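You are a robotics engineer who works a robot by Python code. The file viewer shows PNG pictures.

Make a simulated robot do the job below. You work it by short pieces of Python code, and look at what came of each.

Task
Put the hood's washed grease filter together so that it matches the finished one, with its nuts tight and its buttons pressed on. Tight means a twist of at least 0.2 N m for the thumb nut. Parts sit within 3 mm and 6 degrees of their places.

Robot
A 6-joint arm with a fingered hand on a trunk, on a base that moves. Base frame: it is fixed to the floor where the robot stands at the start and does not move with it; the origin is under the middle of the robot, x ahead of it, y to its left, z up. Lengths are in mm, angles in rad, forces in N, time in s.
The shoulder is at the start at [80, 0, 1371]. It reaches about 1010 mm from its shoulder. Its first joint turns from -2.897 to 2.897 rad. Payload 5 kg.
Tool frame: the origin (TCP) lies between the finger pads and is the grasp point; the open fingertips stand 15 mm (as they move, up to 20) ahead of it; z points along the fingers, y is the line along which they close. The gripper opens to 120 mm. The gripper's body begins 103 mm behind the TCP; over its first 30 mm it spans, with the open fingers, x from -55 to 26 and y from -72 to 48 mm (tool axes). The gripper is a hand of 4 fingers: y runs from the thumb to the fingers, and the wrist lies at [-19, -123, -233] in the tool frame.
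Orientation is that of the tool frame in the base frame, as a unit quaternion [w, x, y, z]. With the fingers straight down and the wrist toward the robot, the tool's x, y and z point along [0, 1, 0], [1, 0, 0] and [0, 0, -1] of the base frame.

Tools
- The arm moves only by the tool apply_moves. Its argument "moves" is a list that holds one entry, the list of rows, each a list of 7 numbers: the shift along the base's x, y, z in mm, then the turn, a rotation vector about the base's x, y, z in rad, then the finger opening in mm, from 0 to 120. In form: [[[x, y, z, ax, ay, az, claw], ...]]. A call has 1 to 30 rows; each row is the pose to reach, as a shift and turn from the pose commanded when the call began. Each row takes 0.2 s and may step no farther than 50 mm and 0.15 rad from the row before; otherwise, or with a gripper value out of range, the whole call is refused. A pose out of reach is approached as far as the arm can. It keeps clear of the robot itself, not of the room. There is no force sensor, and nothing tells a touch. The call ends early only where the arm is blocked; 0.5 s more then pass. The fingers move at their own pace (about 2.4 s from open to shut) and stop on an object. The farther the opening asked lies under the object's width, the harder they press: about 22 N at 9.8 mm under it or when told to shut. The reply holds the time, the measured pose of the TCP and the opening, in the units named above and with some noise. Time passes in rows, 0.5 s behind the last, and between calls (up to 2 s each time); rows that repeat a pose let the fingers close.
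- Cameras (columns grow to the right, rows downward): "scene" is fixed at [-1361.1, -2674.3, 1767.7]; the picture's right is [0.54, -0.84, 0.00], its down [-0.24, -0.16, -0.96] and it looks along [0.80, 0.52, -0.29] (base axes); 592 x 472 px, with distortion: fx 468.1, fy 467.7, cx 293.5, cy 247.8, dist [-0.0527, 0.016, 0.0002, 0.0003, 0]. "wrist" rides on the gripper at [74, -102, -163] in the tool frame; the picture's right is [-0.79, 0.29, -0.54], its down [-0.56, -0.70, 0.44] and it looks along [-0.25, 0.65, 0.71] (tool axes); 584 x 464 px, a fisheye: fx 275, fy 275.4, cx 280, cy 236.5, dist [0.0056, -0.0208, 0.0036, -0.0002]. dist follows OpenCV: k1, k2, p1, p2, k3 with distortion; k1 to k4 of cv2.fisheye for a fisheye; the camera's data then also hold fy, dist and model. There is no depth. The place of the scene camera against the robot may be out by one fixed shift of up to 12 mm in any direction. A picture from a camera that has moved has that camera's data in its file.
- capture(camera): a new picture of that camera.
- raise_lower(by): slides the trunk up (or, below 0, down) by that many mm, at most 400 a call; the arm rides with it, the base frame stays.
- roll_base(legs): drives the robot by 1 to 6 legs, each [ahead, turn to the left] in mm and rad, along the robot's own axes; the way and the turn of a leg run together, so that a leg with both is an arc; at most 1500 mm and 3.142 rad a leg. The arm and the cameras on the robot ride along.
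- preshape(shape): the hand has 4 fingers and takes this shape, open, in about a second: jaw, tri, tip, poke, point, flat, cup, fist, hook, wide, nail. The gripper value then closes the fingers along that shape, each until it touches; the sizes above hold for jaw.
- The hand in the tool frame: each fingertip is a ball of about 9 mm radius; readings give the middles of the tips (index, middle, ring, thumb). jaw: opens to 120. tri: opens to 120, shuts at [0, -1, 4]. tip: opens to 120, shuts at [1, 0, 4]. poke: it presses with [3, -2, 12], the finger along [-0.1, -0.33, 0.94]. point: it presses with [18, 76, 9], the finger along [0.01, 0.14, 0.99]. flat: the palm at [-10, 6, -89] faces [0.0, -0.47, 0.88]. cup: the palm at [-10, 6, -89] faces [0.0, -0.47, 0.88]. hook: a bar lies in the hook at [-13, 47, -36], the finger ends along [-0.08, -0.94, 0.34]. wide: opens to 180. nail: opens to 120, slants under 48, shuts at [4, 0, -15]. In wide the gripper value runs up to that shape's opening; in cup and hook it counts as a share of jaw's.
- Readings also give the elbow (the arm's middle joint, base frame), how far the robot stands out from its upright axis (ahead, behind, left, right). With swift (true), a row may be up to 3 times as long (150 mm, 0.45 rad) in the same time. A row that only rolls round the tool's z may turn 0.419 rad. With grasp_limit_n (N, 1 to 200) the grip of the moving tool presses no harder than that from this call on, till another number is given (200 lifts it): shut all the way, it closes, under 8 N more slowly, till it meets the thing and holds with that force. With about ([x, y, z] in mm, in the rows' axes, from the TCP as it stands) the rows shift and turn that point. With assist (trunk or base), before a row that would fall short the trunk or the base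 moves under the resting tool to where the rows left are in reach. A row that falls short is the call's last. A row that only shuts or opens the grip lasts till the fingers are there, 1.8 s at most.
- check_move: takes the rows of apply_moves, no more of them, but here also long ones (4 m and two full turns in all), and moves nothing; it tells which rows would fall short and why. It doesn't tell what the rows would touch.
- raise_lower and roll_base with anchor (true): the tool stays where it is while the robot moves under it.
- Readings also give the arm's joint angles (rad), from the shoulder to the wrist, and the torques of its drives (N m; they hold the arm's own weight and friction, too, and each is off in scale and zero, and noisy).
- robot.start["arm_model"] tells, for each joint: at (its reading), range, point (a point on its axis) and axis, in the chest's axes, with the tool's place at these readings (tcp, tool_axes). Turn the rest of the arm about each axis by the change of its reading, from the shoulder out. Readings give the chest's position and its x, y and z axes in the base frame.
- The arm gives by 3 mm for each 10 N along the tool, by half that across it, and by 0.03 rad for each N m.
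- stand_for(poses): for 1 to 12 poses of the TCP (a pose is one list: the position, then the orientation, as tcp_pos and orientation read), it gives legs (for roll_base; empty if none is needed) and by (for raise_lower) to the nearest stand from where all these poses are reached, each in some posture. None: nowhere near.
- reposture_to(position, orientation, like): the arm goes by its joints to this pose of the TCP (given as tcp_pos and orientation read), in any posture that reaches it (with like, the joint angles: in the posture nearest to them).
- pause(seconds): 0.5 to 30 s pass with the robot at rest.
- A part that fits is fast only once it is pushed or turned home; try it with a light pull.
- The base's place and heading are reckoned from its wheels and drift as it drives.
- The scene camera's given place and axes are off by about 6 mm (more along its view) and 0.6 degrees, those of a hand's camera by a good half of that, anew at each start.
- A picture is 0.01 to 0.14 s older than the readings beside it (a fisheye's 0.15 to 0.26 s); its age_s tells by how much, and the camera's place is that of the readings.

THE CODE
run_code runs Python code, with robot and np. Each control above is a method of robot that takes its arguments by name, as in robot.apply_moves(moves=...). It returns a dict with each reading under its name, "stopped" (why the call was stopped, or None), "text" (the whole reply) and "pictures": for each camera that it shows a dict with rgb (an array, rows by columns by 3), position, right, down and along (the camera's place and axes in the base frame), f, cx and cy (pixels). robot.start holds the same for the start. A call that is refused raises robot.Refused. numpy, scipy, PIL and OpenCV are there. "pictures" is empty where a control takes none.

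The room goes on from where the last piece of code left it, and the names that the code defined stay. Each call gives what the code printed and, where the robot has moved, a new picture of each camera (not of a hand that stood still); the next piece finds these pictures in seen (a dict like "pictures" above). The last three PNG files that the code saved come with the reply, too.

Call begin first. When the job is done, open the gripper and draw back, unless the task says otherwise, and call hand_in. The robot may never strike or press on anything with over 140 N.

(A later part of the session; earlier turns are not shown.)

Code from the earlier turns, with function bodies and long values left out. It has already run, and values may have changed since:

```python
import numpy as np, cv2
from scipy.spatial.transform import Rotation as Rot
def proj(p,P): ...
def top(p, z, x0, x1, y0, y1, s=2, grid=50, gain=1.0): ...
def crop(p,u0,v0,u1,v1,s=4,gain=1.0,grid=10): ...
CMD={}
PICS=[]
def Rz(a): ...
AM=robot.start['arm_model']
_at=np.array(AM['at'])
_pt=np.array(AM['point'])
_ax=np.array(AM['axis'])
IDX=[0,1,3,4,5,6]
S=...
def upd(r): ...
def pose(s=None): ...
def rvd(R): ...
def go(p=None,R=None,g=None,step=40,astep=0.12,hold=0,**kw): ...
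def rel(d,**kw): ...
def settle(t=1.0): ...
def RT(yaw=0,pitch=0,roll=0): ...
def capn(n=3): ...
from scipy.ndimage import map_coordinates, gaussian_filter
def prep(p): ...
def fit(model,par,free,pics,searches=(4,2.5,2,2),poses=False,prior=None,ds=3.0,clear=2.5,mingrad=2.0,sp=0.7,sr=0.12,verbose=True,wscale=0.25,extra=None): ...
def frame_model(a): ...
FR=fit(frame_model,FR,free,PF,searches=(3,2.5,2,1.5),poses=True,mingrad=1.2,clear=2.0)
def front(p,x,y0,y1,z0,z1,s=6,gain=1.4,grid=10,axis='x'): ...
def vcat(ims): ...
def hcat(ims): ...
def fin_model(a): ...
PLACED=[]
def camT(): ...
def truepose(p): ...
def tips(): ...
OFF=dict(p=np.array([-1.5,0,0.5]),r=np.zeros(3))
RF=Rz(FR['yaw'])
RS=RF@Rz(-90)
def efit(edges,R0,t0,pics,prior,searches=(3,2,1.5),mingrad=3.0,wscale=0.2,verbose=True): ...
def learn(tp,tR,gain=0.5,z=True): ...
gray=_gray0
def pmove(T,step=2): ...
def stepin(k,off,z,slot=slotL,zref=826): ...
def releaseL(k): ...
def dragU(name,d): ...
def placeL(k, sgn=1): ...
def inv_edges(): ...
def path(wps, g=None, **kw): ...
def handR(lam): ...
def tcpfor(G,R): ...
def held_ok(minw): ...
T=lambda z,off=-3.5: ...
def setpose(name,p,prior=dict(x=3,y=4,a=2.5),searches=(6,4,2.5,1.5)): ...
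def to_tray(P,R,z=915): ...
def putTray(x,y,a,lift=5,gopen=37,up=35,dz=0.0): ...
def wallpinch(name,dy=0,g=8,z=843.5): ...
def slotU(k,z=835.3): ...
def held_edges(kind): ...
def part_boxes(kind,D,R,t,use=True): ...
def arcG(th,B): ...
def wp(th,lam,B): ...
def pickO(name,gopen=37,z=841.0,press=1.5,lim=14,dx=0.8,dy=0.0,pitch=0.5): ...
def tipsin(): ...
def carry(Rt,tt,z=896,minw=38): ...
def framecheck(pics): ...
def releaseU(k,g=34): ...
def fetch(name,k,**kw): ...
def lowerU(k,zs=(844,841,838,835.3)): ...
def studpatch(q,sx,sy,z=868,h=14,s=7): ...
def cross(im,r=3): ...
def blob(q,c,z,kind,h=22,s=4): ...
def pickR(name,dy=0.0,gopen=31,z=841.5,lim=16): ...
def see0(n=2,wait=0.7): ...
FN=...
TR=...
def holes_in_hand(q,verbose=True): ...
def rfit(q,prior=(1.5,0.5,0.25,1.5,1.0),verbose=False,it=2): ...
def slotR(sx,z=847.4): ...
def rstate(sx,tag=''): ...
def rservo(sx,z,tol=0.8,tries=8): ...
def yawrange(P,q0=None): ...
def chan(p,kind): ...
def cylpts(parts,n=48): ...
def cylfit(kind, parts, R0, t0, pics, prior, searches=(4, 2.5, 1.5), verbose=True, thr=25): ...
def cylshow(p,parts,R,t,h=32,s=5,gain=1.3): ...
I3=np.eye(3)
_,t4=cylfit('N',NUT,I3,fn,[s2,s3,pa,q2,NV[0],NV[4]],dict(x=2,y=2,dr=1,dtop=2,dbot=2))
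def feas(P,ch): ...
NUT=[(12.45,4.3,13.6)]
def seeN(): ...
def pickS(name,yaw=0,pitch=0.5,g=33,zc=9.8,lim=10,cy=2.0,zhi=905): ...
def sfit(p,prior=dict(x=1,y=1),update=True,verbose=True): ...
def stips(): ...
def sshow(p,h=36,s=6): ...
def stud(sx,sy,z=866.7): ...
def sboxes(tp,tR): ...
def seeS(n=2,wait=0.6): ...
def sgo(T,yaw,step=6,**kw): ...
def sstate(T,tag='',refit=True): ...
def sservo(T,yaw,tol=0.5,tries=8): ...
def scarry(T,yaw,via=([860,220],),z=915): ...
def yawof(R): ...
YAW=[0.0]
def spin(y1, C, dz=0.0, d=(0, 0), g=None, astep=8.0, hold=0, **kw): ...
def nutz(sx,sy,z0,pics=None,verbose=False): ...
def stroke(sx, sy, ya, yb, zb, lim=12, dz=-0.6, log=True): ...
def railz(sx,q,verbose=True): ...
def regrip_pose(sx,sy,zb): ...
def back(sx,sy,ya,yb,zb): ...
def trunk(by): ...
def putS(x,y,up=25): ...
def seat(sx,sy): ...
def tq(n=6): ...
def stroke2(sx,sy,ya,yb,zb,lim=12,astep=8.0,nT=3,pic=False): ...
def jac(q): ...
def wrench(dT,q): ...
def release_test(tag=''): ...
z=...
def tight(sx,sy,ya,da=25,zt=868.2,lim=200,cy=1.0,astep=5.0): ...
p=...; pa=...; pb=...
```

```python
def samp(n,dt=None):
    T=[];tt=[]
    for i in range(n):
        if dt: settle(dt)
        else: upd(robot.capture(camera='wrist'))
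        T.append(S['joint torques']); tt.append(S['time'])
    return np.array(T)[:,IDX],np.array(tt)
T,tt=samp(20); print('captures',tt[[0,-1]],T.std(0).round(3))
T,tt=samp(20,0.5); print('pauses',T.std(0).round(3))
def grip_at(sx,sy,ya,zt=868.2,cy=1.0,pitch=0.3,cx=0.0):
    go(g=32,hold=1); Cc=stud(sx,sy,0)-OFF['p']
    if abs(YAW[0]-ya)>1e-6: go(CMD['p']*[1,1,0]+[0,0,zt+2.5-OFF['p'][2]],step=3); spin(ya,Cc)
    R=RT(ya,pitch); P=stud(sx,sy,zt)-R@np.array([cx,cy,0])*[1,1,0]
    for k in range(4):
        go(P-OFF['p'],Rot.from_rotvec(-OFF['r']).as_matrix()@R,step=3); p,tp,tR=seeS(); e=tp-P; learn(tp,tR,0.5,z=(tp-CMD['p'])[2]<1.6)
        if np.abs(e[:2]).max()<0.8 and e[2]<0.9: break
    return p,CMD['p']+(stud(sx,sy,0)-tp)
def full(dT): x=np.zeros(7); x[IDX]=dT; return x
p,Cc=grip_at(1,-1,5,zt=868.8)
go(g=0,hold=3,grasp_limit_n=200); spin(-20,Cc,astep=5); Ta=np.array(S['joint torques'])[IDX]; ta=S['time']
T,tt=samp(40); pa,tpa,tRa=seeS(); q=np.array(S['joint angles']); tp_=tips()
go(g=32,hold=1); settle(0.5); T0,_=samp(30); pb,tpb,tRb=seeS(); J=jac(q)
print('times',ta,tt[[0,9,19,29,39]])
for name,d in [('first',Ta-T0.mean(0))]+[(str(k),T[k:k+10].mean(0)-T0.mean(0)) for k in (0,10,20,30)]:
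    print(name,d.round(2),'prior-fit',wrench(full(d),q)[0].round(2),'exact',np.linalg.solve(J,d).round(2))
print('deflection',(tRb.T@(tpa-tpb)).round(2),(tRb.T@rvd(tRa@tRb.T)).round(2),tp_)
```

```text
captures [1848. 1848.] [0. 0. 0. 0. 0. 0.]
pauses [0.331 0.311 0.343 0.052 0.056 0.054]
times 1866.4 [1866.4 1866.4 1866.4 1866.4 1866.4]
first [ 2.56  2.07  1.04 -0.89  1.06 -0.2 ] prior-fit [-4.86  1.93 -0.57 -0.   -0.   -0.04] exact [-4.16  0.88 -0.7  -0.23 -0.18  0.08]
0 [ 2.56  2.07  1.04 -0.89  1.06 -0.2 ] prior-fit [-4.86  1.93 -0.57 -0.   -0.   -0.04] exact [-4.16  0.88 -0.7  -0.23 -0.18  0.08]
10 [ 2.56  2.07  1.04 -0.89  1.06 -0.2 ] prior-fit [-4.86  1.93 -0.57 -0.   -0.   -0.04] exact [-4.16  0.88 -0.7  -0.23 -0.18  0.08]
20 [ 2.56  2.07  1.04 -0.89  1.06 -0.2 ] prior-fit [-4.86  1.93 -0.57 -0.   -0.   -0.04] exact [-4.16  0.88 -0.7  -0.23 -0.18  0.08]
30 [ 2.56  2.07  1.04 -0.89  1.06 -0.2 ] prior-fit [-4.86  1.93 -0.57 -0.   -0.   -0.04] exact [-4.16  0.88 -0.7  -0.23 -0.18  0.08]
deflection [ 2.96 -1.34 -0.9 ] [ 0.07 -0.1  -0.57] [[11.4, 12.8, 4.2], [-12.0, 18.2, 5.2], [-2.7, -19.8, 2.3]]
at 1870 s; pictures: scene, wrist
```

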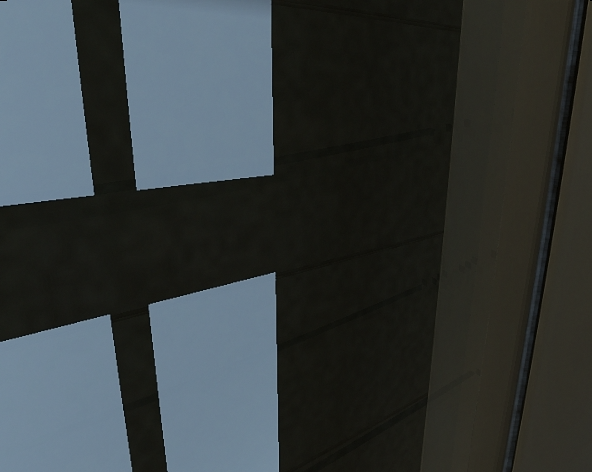

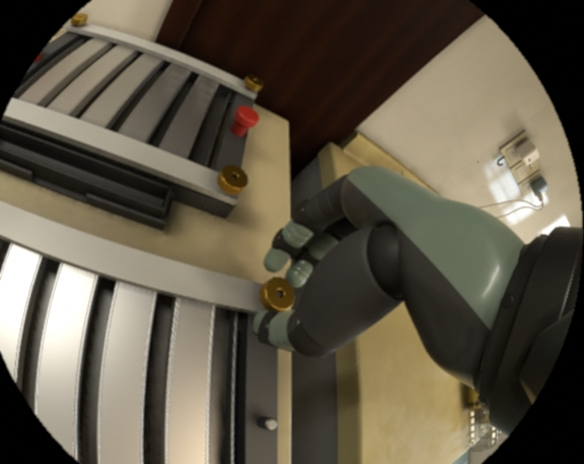

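```python
def twist(nl=12,nu=12,tag='',show=True):
    Ta=np.array(S['joint torques'])[IDX]; T,_=samp(nl,0.5); q=np.array(S['joint angles']); t1=tips(); g1=S['finger_gap']; pl=capn(1)
    go(g=32,hold=1); T0,_=samp(nu,0.5); J=jac(q); d=T.mean(0)-T0.mean(0); w=np.linalg.solve(J,d)
    sg=np.array([.33,.33,.33,.055,.055,.055])*np.sqrt(1/nl+1/nu); Ji=np.linalg.inv(J); sd=np.sqrt((Ji[5]**2*(sg**2+(0.05*d)**2)).sum())
    ser=[(Ji@(t-T0.mean(0)))[5] for t in np.vstack([Ta,T])]
    print('  %s twist %.2f(%.2f) F'%(tag,w[5],sd),w[:3].round(1),'Mxy',w[3:5].round(2),'series',np.round([ser[0],np.mean(ser[1:4]),np.mean(ser[4:8]),np.mean(ser[8:])],2),'tips',t1,g1); return w[5],pl
for i in range(3):
    p,Cc=grip_at(1,-1,5,zt=868.8); go(g=0,hold=3,grasp_limit_n=200); spin(-20,Cc,astep=5); m,pl=twist()
print(np.linalg.inv(jac(np.array(S['joint angles'])))[5].round(2))
```

```text
twist 0.12(0.09) F [-6.   1.5 -0.7] Mxy [ 0.32 -0.11] series [-0.12 -0.07  0.41  0.  ] tips [[10.9, 12.3, 3.0], [-11.3, 18.2, 4.9], [3.6, -18.1, 2.6]] 16.1
   twist 0.20(0.10) F [-6.   1.2 -0.5] Mxy [ 0.29 -0.13] series [0.2  0.04 0.3  0.21] tips [[11.8, 11.4, 3.4], [-9.9, 18.2, 5.1], [4.4, -17.5, 2.9]] 14.1
   twist 0.24(0.08) F [-2.2 -0.8 -1.6] Mxy [ 0.18 -0.  ] series [0.11 0.14 0.2  0.34] tips [[10.7, 14.2, 3.3], [-12.3, 15.8, 5.4], [-0.3, -21.0, 2.9]] 17.7
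[-0.16 -0.21  0.39 -0.65  0.16  1.14]
at 1932 s; pictures: scene, wrist
```

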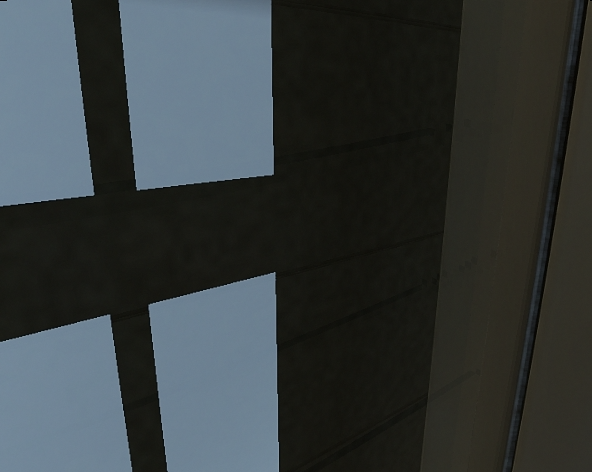

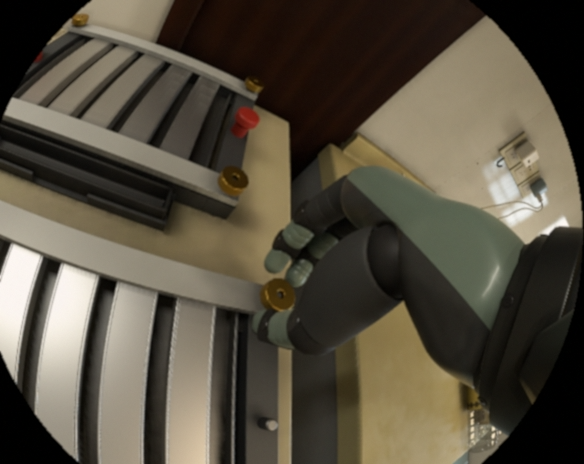

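```python
cand=[q for q in PICS if 'dx' in q and q.get('id',0)>565 and q['S']['finger_gap']>28 and abs(yawof(truepose(q)[1])-5)<3]
print([(q['id'],q['S']['time']) for q in cand])
def nutpatch(q,sx,sy,zt=869.3,h=17,s=7,gain=1.5):
    c=stud(sx,sy,zt); return top(q,zt,c[0]-h,c[0]+h,c[1]-h,c[1]+h,s,0,gain)
last={}
for q in cand: 
    k=round(q['S']['time']/8); last[k]=q
cs=list(last.values())[-10:]
qq=[q for q in PICS if q.get('id')==544][0]; c=t4
ims=[nutpatch(q,1,-1) for q in cs]
vcat([hcat(ims[:5]),hcat(ims[5:]+[top(qq,870,c[0]-17,c[0]+17,c[1]-17,c[1]+17,7,0,0.6)])]).save('a.png')
print([round(nutz(1,-1,855.5,[q])[0],2) for q in cs])
```

```text
[(595, 1814.9), (596, 1816.0), (599, 1827.3), (600, 1828.3), (601, 1829.5), (604, 1840.3), (607, 1862.0), (608, 1863.2), (611, 1872.9), (613, 1893.8), (615, 1914.4), (616, 1915.4)]
[np.float64(855.05), np.float64(855.2), np.float64(855.02), np.float64(854.87), np.float64(854.94), np.float64(854.95), np.float64(854.89), np.float64(854.82)]
at 1932 s; pictures: a.png
```

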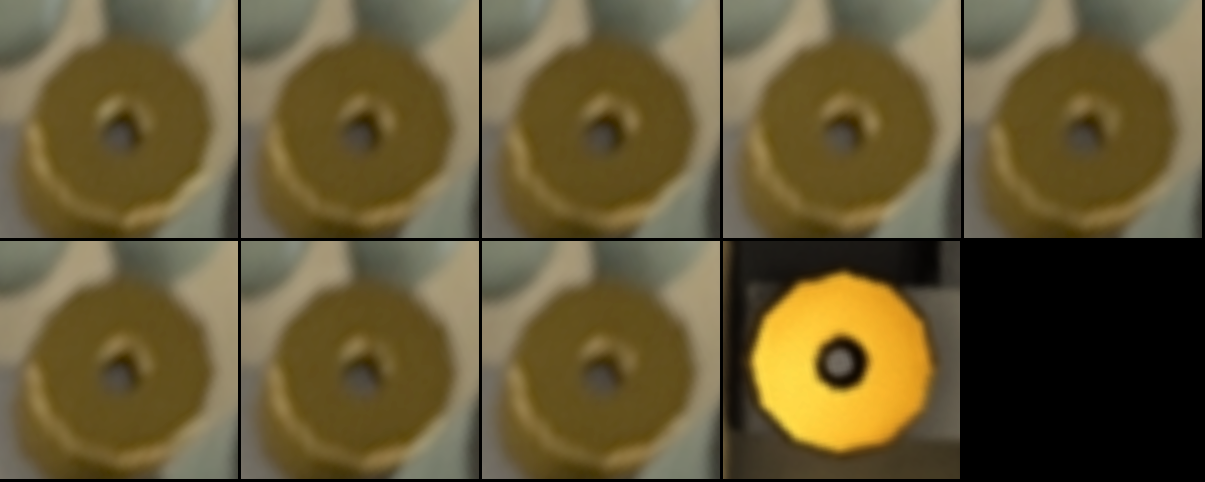

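```python
def phase(q,sx,sy,zb=855.0,verbose=False):
    _,t=cylfit('N',NUT,I3,stud(sx,sy,zb),[q],dict(x=1,y=1),verbose=False)
    a=np.radians(np.arange(0,360,1.0)); out=0; g=gray(q); ch=chan(q,'N')
    r=np.arange(9.5,15.6,0.25); Pp=t+np.stack([r[None]*np.cos(a)[:,None],r[None]*np.sin(a)[:,None],np.full((360,len(r)),14.0)],-1); uv=proj(q,Pp)
    G=map_coordinates(g,[uv[...,1],uv[...,0]],order=3); Cn=map_coordinates(ch,[uv[...,1],uv[...,0]],order=3)
    Gs=gaussian_filter(G,(12,0),mode='wrap'); dG=np.gradient(Gs,0.25,axis=1); ok=gaussian_filter(Cn[:,4:8].mean(1),2,mode='wrap')>22
    w=(r>10.5)&(r<14.5); num=-((G-Gs)*dG)[:,w].sum(1); den=(dG**2)[:,w].sum(1); den0=np.median(den)
    z=(ok*num/(den+den0)*np.exp(-12j*a)).sum()/(ok*den/(den+den0)).sum()*2
    return (-np.degrees(np.angle(z))/12)%30,abs(z)
for q in cs: print(q['id'],np.round(phase(q,1,-1),2))
c20=[q for q in PICS if 'dx' in q and q.get('id',0)>565 and q['S']['finger_gap']>28 and abs(yawof(truepose(q)[1])-20)<3]
for q in c20: print('yaw20',q['id'],np.round(phase(q,1,-1,nutz(1,-1,858,[q])[0]),2))
```

```text
596 [0.59 0.18]
599 [29.23  0.2 ]
601 [1.15 0.21]
604 [1.72 0.17]
608 [28.99  0.19]
611 [28.65  0.2 ]
613 [0.57 0.17]
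616 [29.84  0.21]
yaw20 569 [17.44  0.15]
yaw20 570 [6.7  0.09]
yaw20 571 [16.32  0.2 ]
yaw20 572 [29.02  0.03]
yaw20 573 [14.54  0.2 ]
yaw20 574 [24.18  0.05]
yaw20 575 [13.   0.2]
yaw20 576 [22.68  0.09]
yaw20 577 [10.22  0.11]
yaw20 580 [18.43  0.09]
yaw20 583 [16.88  0.13]
yaw20 586 [14.51  0.18]
yaw20 589 [17.85  0.14]
yaw20 592 [10.45  0.19]
at 1932 s; pictures: none, as the robot has not moved
```

```python
def wr2(d,q,n=3,pm=0.06):
    J=jac(q); W=np.diag(1/np.hypot(np.array([.33,.33,.33,.055,.055,.055])*np.sqrt(2/n),0.07*np.abs(d))); Pr=np.diag(1/np.array([15,15,15,pm,pm,1.0]))
    A=np.vstack([W@J,Pr]); w=np.linalg.lstsq(A,np.r_[W@d,np.zeros(6)],rcond=None)[0]; return w,np.sqrt(np.linalg.inv(A.T@A)[5,5])
def profile(sx,sy,ya,n=9,da=4,ns=3,lim=200,**kw):
    p,Cc=grip_at(sx,sy,ya,**kw); ph0=phase(p,sx,sy)[0]; P0,R0=CMD['p'].copy(),CMD['R'].copy(); go(g=0,hold=3,grasp_limit_n=lim); L=[]
    for i in range(n+1):
        if i: spin(ya-da*i,Cc,astep=da)
        T=np.vstack([np.array(S['joint torques'])[IDX],samp(ns-1,0.5)[0]]); L.append((T.mean(0),np.array(S['joint angles']),tips(),CMD['p'].copy(),CMD['R'].copy()))
    go(g=32,hold=1); Bs=[]
    go(P0+[0,0,1.0],R0); YAW[0]=ya; p2,_,_=seeS(); ph1=phase(p2,sx,sy)[0]
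    for i in (0,n//2,n):
        go(L[i][3]+[0,0,1.0],L[i][4]); Bs.append(samp(8,0.5)[0].mean(0))
    YAW[0]=ya-da*n; co=np.polyfit([0,n//2,n],np.array(Bs),2); out=[]
    for i,(T,q,t,_,_) in enumerate(L):
        d=T-(co[0]*i*i+co[1]*i+co[2]); w,sd=wr2(d,q,ns*1.5); out.append(w[5]); print('  %3d twist %.2f(%.2f) F'%(da*i,w[5],sd),w[:3].round(1),'d',d[3:].round(2),'thumb',t[2][:2],'idx',t[0][:2],'mid',t[1][:2])
    print('  phase %.1f -> %.1f'%(ph0,ph1)); return out
o=profile(1,-1,15,n=10,zt=868.8)
```

```text
0 twist -0.04(0.05) F [ 1.2 -0.  -0.1] d [ 0.15 -0.29  0.01] thumb [0.3, -20.0] idx [12.3, 16.0] mid [-11.3, 15.7]
    4 twist -0.01(0.05) F [-0.2  1.8 -1.6] d [0.48 0.33 0.02] thumb [-0.6, -19.8] idx [11.4, 14.7] mid [-12.9, 16.1]
    8 twist 0.12(0.05) F [-1.1  0.5 -2. ] d [0.13 0.46 0.08] thumb [-1.4, -20.3] idx [11.4, 15.3] mid [-11.3, 16.7]
   12 twist 0.17(0.05) F [-1.4  0.4 -2.5] d [0.05 0.58 0.11] thumb [-1.6, -19.6] idx [10.7, 14.3] mid [-11.3, 17.1]
   16 twist 0.24(0.05) F [-2.7  0.9 -1.6] d [-0.26  0.89  0.09] thumb [4.8, -18.7] idx [10.3, 12.8] mid [-11.3, 17.1]
   20 twist 0.14(0.06) F [-5.6  1.4 -0.3] d [-0.92  1.37 -0.12] thumb [2.9, -19.4] idx [12.7, 12.0] mid [-11.4, 17.6]
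   24 twist 0.13(0.06) F [-5.6  1.2 -1.4] d [-1.07  1.31 -0.13] thumb [0.8, -20.6] idx [11.2, 11.5] mid [-11.4, 17.6]
   28 twist 0.08(0.06) F [-7.8  2.9 -0.1] d [-1.52  1.76 -0.23] thumb [0.2, -20.1] idx [11.0, 10.9] mid [-11.4, 17.6]
   32 twist 0.06(0.06) F [-6.5  4.3 -0.4] d [-1.18  1.68 -0.17] thumb [-1.1, -20.3] idx [11.0, 10.9] mid [-11.4, 18.4]
   36 twist 0.17(0.06) F [-7.5  4.  -1.3] d [-1.51  1.8  -0.11] thumb [-1.3, -19.8] idx [11.0, 10.9] mid [-11.3, 18.3]
   40 twist 0.13(0.06) F [-7.9  3.2 -2.1] d [-1.82  1.71 -0.17] thumb [0.9, -18.5] idx [10.6, 9.9] mid [-11.5, 18.2]
  phase 27.5 -> 27.3
at 1973 s; pictures: scene, wrist
```

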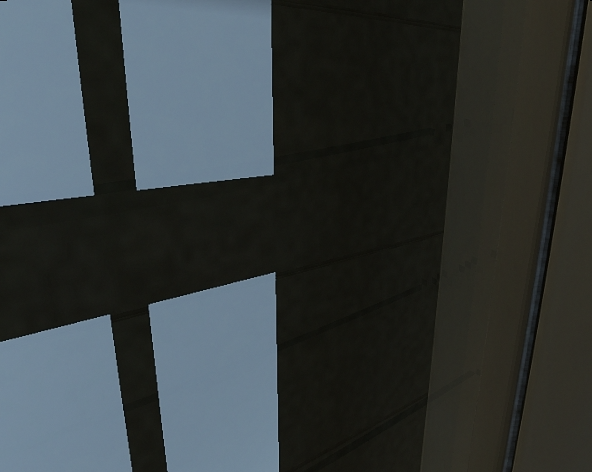

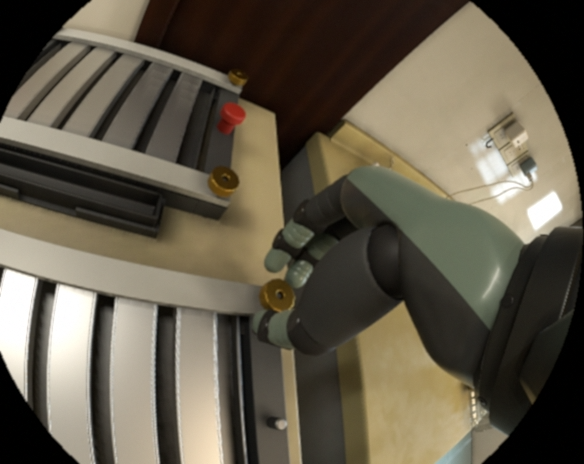

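```python
def goto_nut(sx,sy,ya,z=915):
    go(g=32,hold=1); rel([0,0,10],step=4); go(CMD['p']*[1,1,0]+[0,0,z],step=20); P=stud(sx,sy,z)-OFF['p']; go(P,RT(ya,0),step=35); go(P*[1,1,0]+[0,0,890],step=15); YAW[0]=ya
    R=RT(ya,0); p,tp,tR=seeS(); learn(tp,tR,0.9); return p
def short(sx,sy,ya,da=22,astep=5.5,lim=200,pivot=0.0,**kw):
    p,Cc=grip_at(sx,sy,ya,**kw); ph,am=phase(p,sx,sy); z,_=nutz(sx,sy,855.5,[p]); q=np.array(S['joint angles'])
    Cc=Cc+CMD['R']@np.array([0,pivot,0])
    go(g=0,hold=3,grasp_limit_n=lim); spin(ya-da,Cc,astep=astep); T1=np.vstack([np.array(S['joint torques'])[IDX],samp(2,0.5)[0]]).mean(0); t=tips(); q=np.array(S['joint angles'])
    go(g=32,hold=1); T0=samp(3,0.5)[0].mean(0); w,sd=wr2(T1-T0,q,3)
    print('  before: phase %.1f (%.2f) z %.2f | twist %.2f(%.2f) F'%(ph,am,z,w[5],sd),w[:3].round(1),'thumb',t[2][:2],'idx',t[0][:2],'mid',t[1][:2]); return p
p=goto_nut(1,1,10)
for i in range(8): p=short(1,1,10,da=20,zt=869.0)
railz(1,p); nutpatch(p,1,1).save('a.png')
```

```text
before: phase 22.0 (0.06) z 856.59 | twist 0.16(0.06) F [-2.6  0.9 -1.2] thumb [-2.2, -19.0] idx [11.9, 15.9] mid [-12.2, 18.7]
  before: phase 10.9 (0.12) z 856.51 | twist 0.13(0.06) F [-2.4 -0.5 -1.9] thumb [-1.1, -18.4] idx [10.2, 16.6] mid [-11.7, 18.3]
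  before: phase 7.2 (0.15) z 856.70 | twist 0.25(0.06) F [-3.4  0.6 -0.9] thumb [-1.2, -18.4] idx [11.8, 15.8] mid [-11.6, 19.2]
  before: phase 3.7 (0.21) z 856.52 | twist 0.08(0.06) F [-0.5 -0.2 -1.4] thumb [-2.8, -17.2] idx [11.5, 15.6] mid [-12.4, 13.4]
  before: phase 23.4 (0.05) z 856.61 | twist 0.24(0.06) F [-2.7  0.9 -1.2] thumb [-1.7, -19.4] idx [11.9, 16.2] mid [-10.0, 18.6]
  before: phase 10.5 (0.12) z 856.80 | twist 0.17(0.06) F [-2.9  0.2  0.7] thumb [-2.0, -17.9] idx [11.3, 16.4] mid [-12.2, 19.2]
  before: phase 8.0 (0.13) z 856.72 | twist 0.21(0.06) F [-3.  -0.9 -1.2] thumb [-3.2, -16.1] idx [11.5, 16.5] mid [-11.3, 19.0]
  before: phase 8.1 (0.20) z 856.24 | twist 0.21(0.06) F [-2.2 -1.   1.7] thumb [-1.7, -17.9] idx [11.8, 15.2] mid [-11.7, 18.3]
  rail ends (left,right) [848.1, 845.0]
at 2068 s; pictures: scene, wrist, a.png
```

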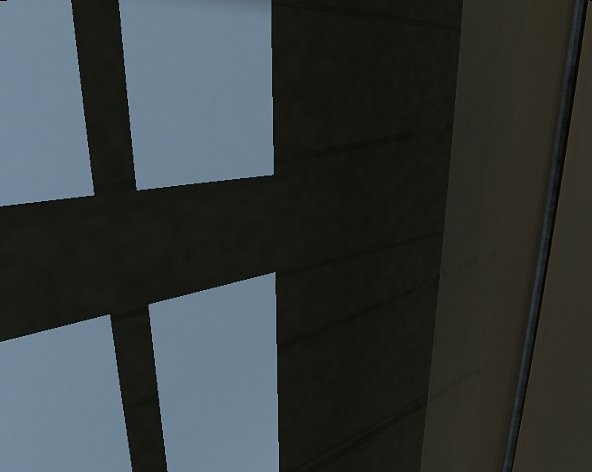

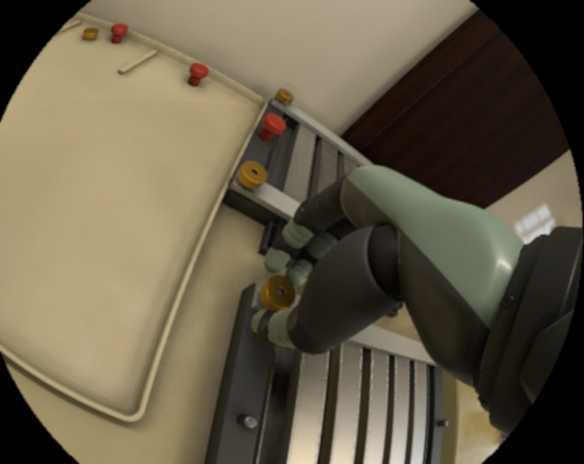

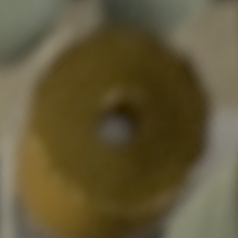

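```python
PH=[]
def phv(q,sx,sy,zb=856):
    ph,am=phase(q,sx,sy,zb); return am*np.exp(1j*np.radians(ph*12))
def trial(tag,sx=1,sy=1,ya=10,da=30,astep=6,pivot=0.0,lim=200,bias=0.04+0.06j,dz=0.0,**kw):
    p,Cc=grip_at(sx,sy,ya,**kw); v=phv(p,sx,sy)-bias; a=np.degrees(np.angle(v))/12
    Cc=Cc+CMD['R']@np.array([0,pivot,0])
    go(g=0,hold=3,grasp_limit_n=lim); spin(ya-da,Cc,astep=astep,dz=dz); T1=np.array(S['joint torques'])[IDX]; t=tips(); q=np.array(S['joint angles'])
    go(g=32,hold=1); T0=samp(2,0.5)[0].mean(0); w,sd=wr2(T1-T0,q,1.3)
    print('  phase before %.1f (%.2f) | %s: twist %.2f(%.2f) F'%(a%30,abs(v),tag,w[5],sd),w[:3].round(1),'thumb',t[2],'idx',t[0],'mid',t[1]); return p
for tag,kw in (('plain',{}),('plain',{}),('low',dict(zt=868.0)),('low',dict(zt=868.0)),('pivot-8',dict(pivot=-8)),('pivot-8',dict(pivot=-8)),('pivot+8',dict(pivot=8)),('pivot+8',dict(pivot=8)),('fast',dict(astep=8.5,da=34)),('plain',{})):
    p=trial(tag,**{'zt':868.8,**kw})
```

```text
phase before 9.4 (0.14) | plain: twist -0.05(0.08) F [-0.3 -0.1 -2.9] thumb [-5.0, -12.9, 2.3] idx [11.5, 15.9, 4.5] mid [-12.1, 14.2, 2.5]
  phase before 3.4 (0.08) | plain: twist 0.07(0.08) F [1.4 2.4 4.5] thumb [-4.3, -15.8, 2.2] idx [10.8, 13.8, 3.7] mid [-12.4, 14.9, 3.7]
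  phase before 17.5 (0.16) | low: twist 0.18(0.09) F [-3.8  2.5  1.6] thumb [-2.3, -16.7, 1.7] idx [11.5, 12.6, 4.5] mid [-11.7, 13.0, 2.7]
  phase before 20.6 (0.14) | low: twist 0.20(0.09) F [-0.2  4.2  1. ] thumb [-8.2, -12.8, 2.5] idx [11.9, 12.1, 3.9] mid [-12.0, 12.8, 2.5]
  phase before 25.8 (0.16) | pivot-8: twist -0.08(0.08) F [ 1.5 -0.9  3.1] thumb [-6.8, -12.8, 0.7] idx [13.0, 12.6, 6.1] mid [-12.5, 6.9, 2.2]
  phase before 0.7 (0.07) | pivot-8: twist 0.09(0.08) F [1.  1.5 4.1] thumb [-7.4, -12.7, 1.5] idx [14.7, 12.0, 6.4] mid [-11.1, 8.6, 2.9]
  phase before 2.8 (0.08) | pivot+8: twist 0.01(0.09) F [ 5.5 -2.   1.5] thumb [-5.7, -14.1, 1.6] idx [13.5, 13.1, 4.5] mid [-12.3, 13.4, 2.2]
  phase before 22.0 (0.15) | pivot+8: twist 0.10(0.10) F [-12.1  -4.    4.6] thumb [7.1, -5.8, -0.1] idx [10.0, 6.4, 4.0] mid [-11.0, 16.9, 6.4]
  phase before 18.6 (0.18) | fast: twist -0.02(0.10) F [-9.3 -1.7  0.7] thumb [7.2, -6.5, 0.1] idx [9.9, 5.4, 2.4] mid [-10.7, 15.4, 3.7]
  phase before 24.3 (0.12) | plain: twist -0.07(0.08) F [-2.   3.8  2. ] thumb [-0.4, -14.2, 3.1] idx [12.9, 12.4, 5.3] mid [-12.8, 11.2, 4.2]
at 2172 s; pictures: scene, wrist
```

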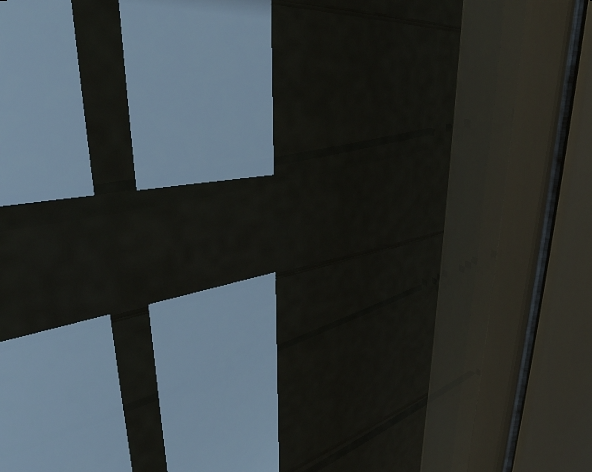

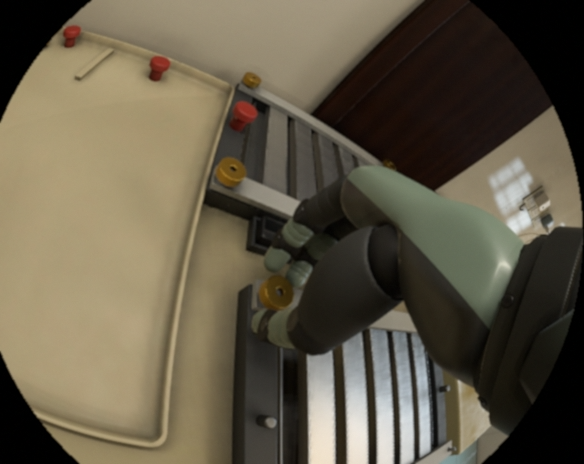

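```python
cs=[q for q in PICS[-45:] if 'dx' in q]
print([(q['id'],round(nutz(1,1,856,[q])[0],1),q['dx'][:3].round(1).tolist()) for q in cs[::3]])
framecheck([cs[-1]])
p,Cc=grip_at(1,1,10,zt=868.8); ims=[p]; go(g=0,hold=3,grasp_limit_n=200); q,_,_=seeS(); ims.append(q); print(tips())
for a in (0,-10,-20):
    spin(a,Cc,astep=5); q,tp,_=seeS(wait=0.5); ims.append(q); print(tips(),(tp-CMD['p']).round(1))
go(g=32,hold=1); q,_,_=seeS(); ims.append(q)
vcat([hcat([crop(q,235,245,325,345,4,1.4,0) for q in ims[k:k+3]]) for k in (0,3)]).save('a.png')
```

```text
[(608, np.float64(856.4), [-0.1, 0.1, 0.9]), (611, np.float64(856.4), [-0.7, -0.0, 0.4]), (616, np.float64(856.4), [-1.0, 0.4, -1.0]), (620, np.float64(856.2), [-0.1, 0.0, -0.7]), (623, np.float64(857.1), [-0.5, 1.7, -0.5]), (626, np.float64(856.5), [-0.5, 0.9, -0.9]), (629, np.float64(856.5), [0.4, 0.3, 0.7]), (632, np.float64(856.7), [0.1, 0.6, 0.4]), (635, np.float64(856.5), [0.1, 1.9, -0.1]), (638, np.float64(856.3), [0.1, 0.2, 0.1]), (641, np.float64(856.2), [0.5, 1.6, 0.3]), (644, np.float64(856.2), [0.9, 0.6, 0.3]), (647, np.float64(858.2), [-0.2, -0.5, -1.1]), (650, np.float64(857.4), [0.1, 1.3, 0.3])]
n [734] mad 0.43 x=715.7(0.4) y=-71.7(0.4) yaw=0.1(0.1)
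[[13.7, 16.1, 5.6], [-12.1, 2.9, 0.9], [-7.1, -7.0, -0.3]]
[[12.4, 15.4, 5.3], [-12.2, 4.4, 1.5], [-8.7, -6.4, -0.5]] [ 0.5 -3.9  2.3]
[[13.1, 12.7, 6.3], [-11.1, 4.6, 2.8], [-9.7, 1.5, -2.0]] [ 1.9 -4.2  3.6]
[[13.1, 12.1, 6.2], [-10.7, 9.8, 5.6], [-8.9, 3.6, -3.3]] [ 1.4 -4.6  3.9]
at 2184 s; pictures: scene, wrist, a.png
```

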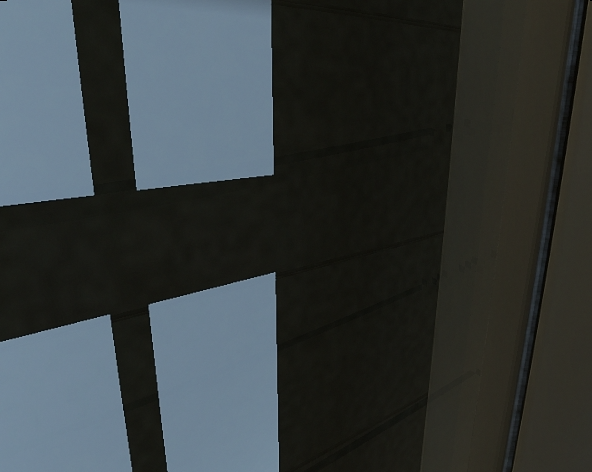

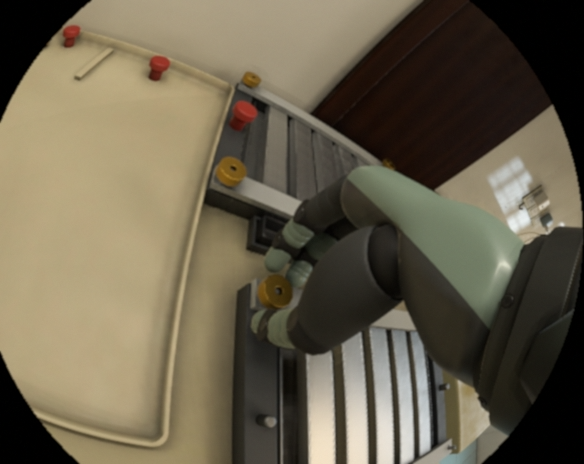

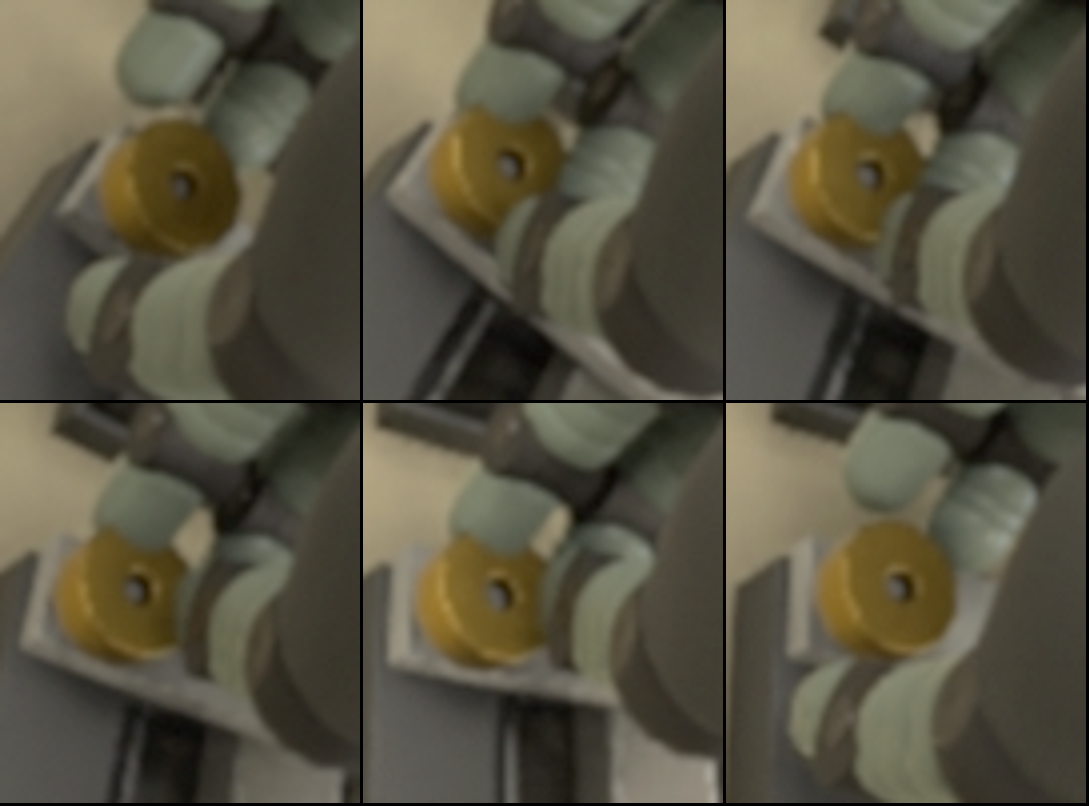

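```python
def refit_frame(views=(([760,-20,925],-45),([700,-120,915],0),([790,-200,915],-10))):
    global FR,RF,RS,PLACED
    go(g=32,hold=1); rel([0,0,10],step=4); go(CMD['p']*[1,1,0]+[0,0,925],step=20); Q=[]
    for P,yaw in views: go(P,RT(yaw,0)); YAW[0]=yaw; Q.append(see0())
    Bf=fin_model(FN); R0=RF.copy(); c0=np.array([FR['x'],FR['y'],0])
    def placed(a):
        R1=Rz(a['yaw']); c1=np.array([a['x'],a['y'],0]); return [(k,R1@R0.T@R_,c1+R1@R0.T@(t_-c0)) for k,R_,t_ in PLACED]
    def m(a): return frame_model(a)+sum([part_boxes(k,TR,R_,t_,use=False) for k,R_,t_ in placed(a)],[])+Bf
    a=fit(m,FR,['x','y','yaw'],Q,searches=(4,3,2,1.5),poses=True,mingrad=1.5,clear=2.0,wscale=0.3)
    PLACED[:]=placed(a); FR.update(a); RF=Rz(FR['yaw']); RS=RF@Rz(-90); return Q
Q=refit_frame()
for sx in (1,-1):
    R_,t_=efit(held_edges('R'),RF,slotR(sx,848),Q,dict(x=1,y=1,a=0.5,z=2,rx=1.5)); print(sx,[(RF.T@(t_+R_@[0,146*s,0]-slotR(sx,0))).round(1) for s in (1,-1)])
for sy in (1,-1): print(cylfit('N',NUT,I3,stud(1,sy,856),Q,dict(x=1,y=1,z=2))[1])
hcat([front(Q[1],FR['x']+86,-260,120,825,890,3.5,1.3,20)]).save('a.png')
```

```text
n [3093, 2472, 3217] mad 0.22 x=716.0(0.9) y=-70.3(0.1) yaw=0.3(0.1)
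  efit x=-0.5(0.2) y=-0.3(0.5) z=0.3(0.4) a=-0.5(0.1) rx=0.1(0.3) | edges [(402, 0.1), (390, 0.0), (426, -0.0), (24, -0.2), (2, 0.1)]
1 [array([  0.8, 145.7, 848.5]), array([  -1.9, -146.3,  848.2])]
  efit x=-0.4(0.1) y=-0.9(0.6) z=0.5(0.2) a=-0.0(0.0) rx=-0.0(0.2) | edges [(212, -0.1), (309, 0.2), (390, -0.2), (8, -0.1), (25, -0.4)]
-1 [array([ -0.3, 145.1, 848.4]), array([  -0.5, -146.9,  848.5])]
  cylfit n 164 mad 0.39 x=0.6(0.2) y=-0.1(0.2) z=0.4(0.3)
[813.816  76.097 856.436]
  cylfit n 54 mad 0.34 x=-0.6(0.6) y=-0.3(0.5) z=0.2(1.1)
[ 814.131 -216.08   856.205]
at 2193 s; pictures: scene, wrist, a.png
```

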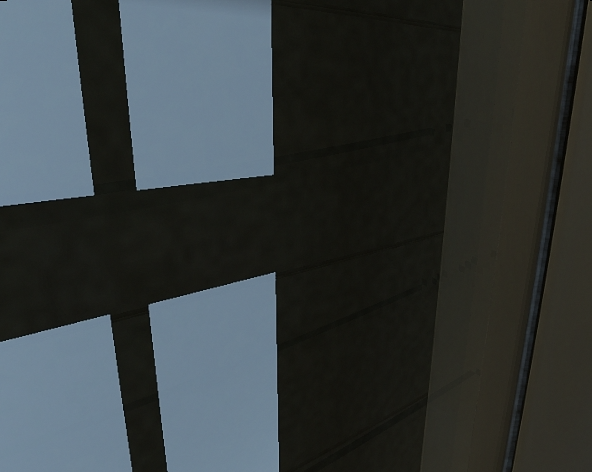

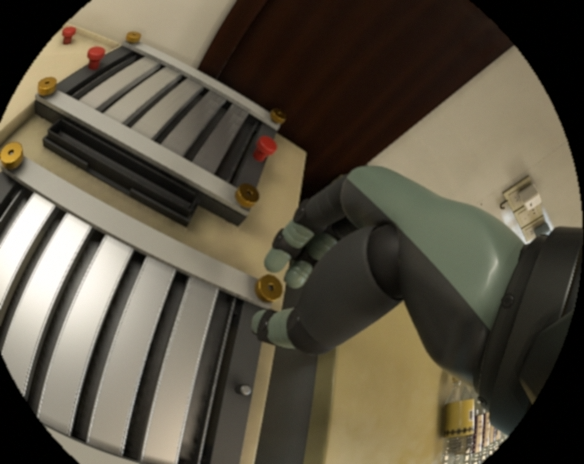

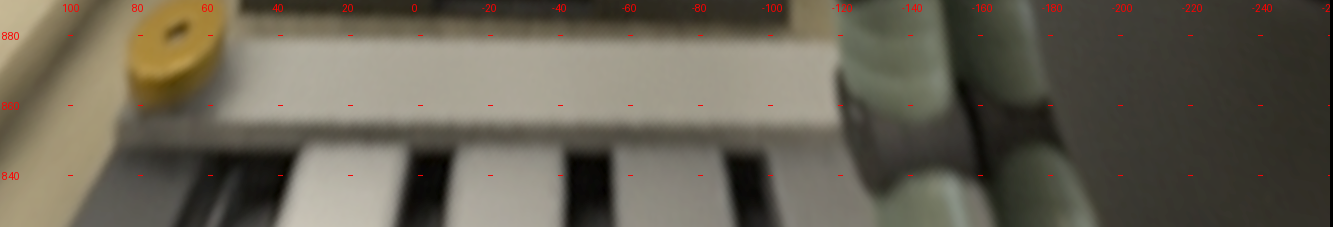

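```python
NZ={}
def overhead(sx,sy,yaw=None,z=908):
    yaw=YAW[0] if yaw is None else yaw; R=RT(yaw,0); c=stud(sx,sy,z)-(R@camT()[1])*[1,1,0]*0.8
    path([(CMD['p']*[1,1,0]+[0,0,z],None,10,0.14),(c-OFF['p'],R,35,0.14)]); YAW[0]=yaw; settle(0.6); vs=[]
    for k in range(2):
        settle(0.5); q=capn(1); prep(q); ph,am=phase(q,sx,sy,856.3); vs.append(am*np.exp(1j*np.radians(12*ph)))
    v=np.mean(vs); return (np.degrees(np.angle(v))/12)%30,abs(v),q
def centre(sx,sy,ya,dzt=13.3,cx=-0.3,cy=0.3,pitch=0.3,zb=856.3,tol=0.6,g=32,tries=6,verbose=False):
    if abs(CMD['g']-g)>0.1: go(g=g,hold=1)
    R=RT(ya,pitch); Rc=Rot.from_rotvec(-OFF['r']).as_matrix()@R; N=stud(sx,sy,zb); P=N+[0,0,dzt]-R@np.array([cx,cy,0])*[1,1,0]; o=OFF['p'].copy()
    if np.linalg.norm(CMD['p'][:2]+o[:2]-P[:2])>12: path([(CMD['p']*[1,1,0]+[0,0,905],None,12,0.14),((P-o)*[1,1,0]+[0,0,905],Rc,35,0.14),(P-o+[0,0,4],Rc,10,0.14)])
    elif abs(YAW[0]-ya)>1e-6: rel([0,0,2.5]); spin(ya,N-o)
    YAW[0]=ya
    for k in range(tries):
        go(P-o,Rc,step=3); p,tp,tR=seeS(n=1); _,t=cylfit('N',NUT,I3,N,[p],dict(x=2,y=2),verbose=False)
        e=np.r_[(tp+tR@np.array([cx,cy,0])-t)[:2],tp[2]-P[2]]; 
        if verbose: print('    centre',e.round(1),cylfit.n,p['n'])
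        if np.abs(e[:2]).max()<tol and abs(e[2])<0.8: break
        o+=0.7*e; o[2]=min(o[2],2.0)
    OFF['p']=0.5*OFF['p']+0.5*o
    return p,CMD['p']+(t-tp),e
def trial(tag,sx=1,sy=1,ya=28,da=24,astep=6,pivot=0.0,lim=200,dz=0.0,ns=4,look=True,**kw):
    p,Cc,e=centre(sx,sy,ya,**kw); Cc=Cc+CMD['R']@np.array([0,pivot,0])
    go(g=0,hold=3,grasp_limit_n=lim); t0=tips(); spin(ya-da,Cc,astep=astep,dz=dz); T1=np.vstack([np.array(S['joint torques'])[IDX],samp(ns-1,0.5)[0]]).mean(0); t=tips(); q=np.array(S['joint angles']); pg=capn(1)
    go(g=32,hold=1); T0=samp(ns,0.5)[0].mean(0); w,sd=wr2(T1-T0,q,ns); s=''
    if look: a,am,qo=overhead(sx,sy,ya); s='| angle after %.1f (%.2f)'%(a,am)
    print('  %s e'%tag,e.round(1),'twist %.2f(%.2f) F'%(w[5],sd),w[:3].round(1),'thumb',t0[2][:2],t[2][:2],'idx',t[0][:2],'mid',t[1][:2],s); return pg
OFF['p']=np.array([-1.3,0.2,0.3])
go(stud(1,1,915),RT(28,0)); YAW[0]=28; a,am,qo=overhead(1,1); print(a,am); ims=[nutpatch(qo,1,1,870)]
for i in range(4): pg=trial('plain'); ims.append(crop(pg,240,250,320,330,3,1.4,0))
hcat(ims).save('a.png')
```

```text
14.130484264130592 0.12743049732084122
  plain e [ 0.4  0.3 -0.5] twist -0.03(0.06) F [5.6 3.5 0.2] thumb [-0.5, -19.8] [-3.9, -15.0] idx [11.6, 15.0] mid [-12.0, 8.4] | angle after 10.3 (0.11)
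  plain e [-0.2  0.   0.4] twist 0.04(0.05) F [-1.   3.1 -0. ] thumb [0.9, -18.9] [-5.5, -15.4] idx [11.3, 12.7] mid [-11.0, 15.4] | angle after 9.1 (0.12)
  plain e [ 0.2  0.2 -0.1] twist -0.02(0.06) F [-1.9  0.3  3. ] thumb [0.3, -20.4] [4.7, -15.2] idx [12.2, 11.1] mid [-13.2, 10.9] | angle after 24.8 (0.11)
  plain e [ 0.   0.6 -0. ] twist 0.08(0.06) F [ 1.6  2.8 -1.5] thumb [-0.6, -20.3] [-1.4, -15.0] idx [10.6, 13.9] mid [-12.0, 10.5] | angle after 24.9 (0.14)
at 2265 s; pictures: scene, wrist, a.png
```

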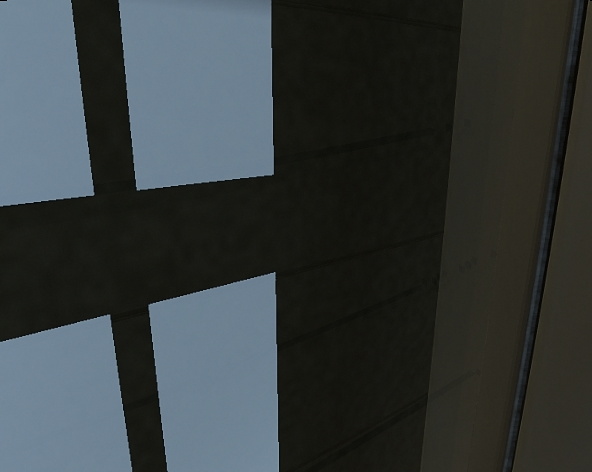

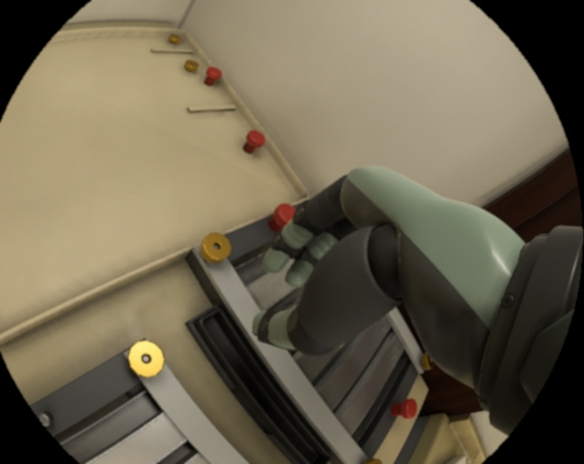

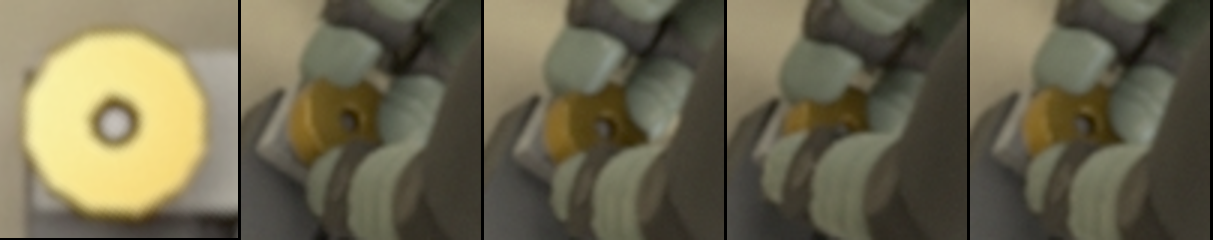

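```python
def prof2(sx,sy,ya,n=6,da=4,lim=200,**kw):
    p,Cc,e=centre(sx,sy,ya,**kw); P0,R0=CMD['p'].copy(),CMD['R'].copy(); B0=samp(6,0.5)[0].mean(0); go(g=0,hold=3,grasp_limit_n=lim); L=[]; ims=[]
    for i in range(n+1):
        if i: spin(ya-da*i,Cc,astep=da)
        T=np.vstack([np.array(S['joint torques'])[IDX],samp(2,0.5)[0]]); q=capn(1); prep(q); tp,tR=truepose(q)
        L.append((T.mean(0),np.array(S['joint angles']),tips(),(tp-CMD['p']).round(1))); ims.append(crop(q,245,255,315,330,3,1.4,0))
    go(g=32,hold=1); B1=samp(6,0.5)[0].mean(0)
    for i,(T,q,t,tc) in enumerate(L):
        d=T-(B0+(B1-B0)*i/n); w,sd=wr2(d,q,4); print('  %3d twist %.2f(%.2f) F'%(da*i,w[5],sd),w[:3].round(1),'tc',tc,'th',t[2],'ix',t[0],'md',t[1])
    a,am,qo=overhead(sx,sy,ya); print('  angle after %.1f (%.2f)'%(a,am)); return hcat(ims)
i1=prof2(1,1,28,dzt=15.0); i2=prof2(1,1,28,dzt=12.3)
vcat([i1,i2]).save('a.png')
```

```text
0 twist 0.10(0.05) F [-0.5  1.7 -1. ] tc [-1.5 -0.6 -0. ] th [-1.7, -20.2, 2.5] ix [10.3, 16.2, 5.8] md [-10.5, 17.0, 3.7]
    4 twist 0.04(0.05) F [-1.   2.2 -1.7] tc [-1.8  0.1 -0.3] th [-1.7, -20.2, 2.5] ix [11.4, 16.2, 5.2] md [-12.1, 16.5, 3.7]
    8 twist 0.13(0.05) F [-2.5  2.3 -2.2] tc [-0.5  0.5 -0.5] th [-0.7, -20.3, 3.4] ix [12.0, 15.8, 5.1] md [-12.5, 16.9, 4.0]
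   12 twist 0.12(0.05) F [-4.1  2.2 -0. ] tc [-0.4  1.2  0. ] th [0.3, -19.7, 3.1] ix [11.0, 15.1, 4.6] md [-12.5, 16.9, 4.0]
   16 twist 0.15(0.05) F [-3.6  1.1 -1.8] tc [-0.4  1.5 -0.1] th [-1.0, -19.4, 3.1] ix [11.0, 15.1, 4.6] md [-12.5, 16.9, 4.0]
   20 twist 0.20(0.05) F [-3.4  1.1 -1.4] tc [-1.5  0.5  1. ] th [-1.5, -19.0, 3.6] ix [11.0, 15.1, 4.6] md [-10.9, 17.4, 4.6]
   24 twist 0.24(0.05) F [-2.4  1.3 -0.4] tc [-1.5  1.5 -0.2] th [0.4, -19.7, 2.4] ix [11.0, 15.1, 4.6] md [-11.7, 17.3, 3.8]
  angle after 21.6 (0.12)
    0 twist 0.03(0.05) F [-0.4  0.4 -0.9] tc [-0.  -0.1  0. ] th [-0.3, -20.2, 2.3] ix [11.1, 16.4, 4.4] md [-11.1, 16.7, 3.9]
    4 twist 0.11(0.05) F [-0.6  1.6 -1.6] tc [-1.8 -0.3 -0.3] th [-1.1, -18.6, 3.0] ix [11.8, 16.3, 5.1] md [-12.6, 16.9, 4.0]
    8 twist 0.13(0.05) F [-1.1  1.8 -3.5] tc [-1.8  0.8 -1.3] th [-2.0, -18.9, 3.0] ix [12.4, 15.9, 4.8] md [-12.6, 16.9, 4.0]
   12 twist 0.03(0.05) F [0.5 4.  1.5] tc [-1.4 -1.2  1.9] th [-2.7, -16.0, 2.0] ix [10.5, 14.5, 4.1] md [-12.7, 12.5, 2.8]
   16 twist 0.11(0.05) F [-0.   3.6  0.3] tc [-2.4 -0.2  1.5] th [-3.0, -16.7, 1.8] ix [11.6, 12.7, 3.7] md [-11.9, 12.2, 2.4]
   20 twist 0.14(0.05) F [-2.3  3.7  1.3] tc [-1.1  0.8  2.4] th [1.4, -15.9, 3.6] ix [11.6, 12.2, 4.2] md [-11.9, 12.2, 2.4]
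   24 twist 0.18(0.05) F [-1.9  3.9  0.8] tc [-0.   0.4  1.5] th [-1.0, -15.6, 2.9] ix [12.0, 11.9, 4.1] md [-11.9, 14.7, 3.0]
  angle after 17.7 (0.14)
at 2319 s; pictures: scene, wrist, a.png
```

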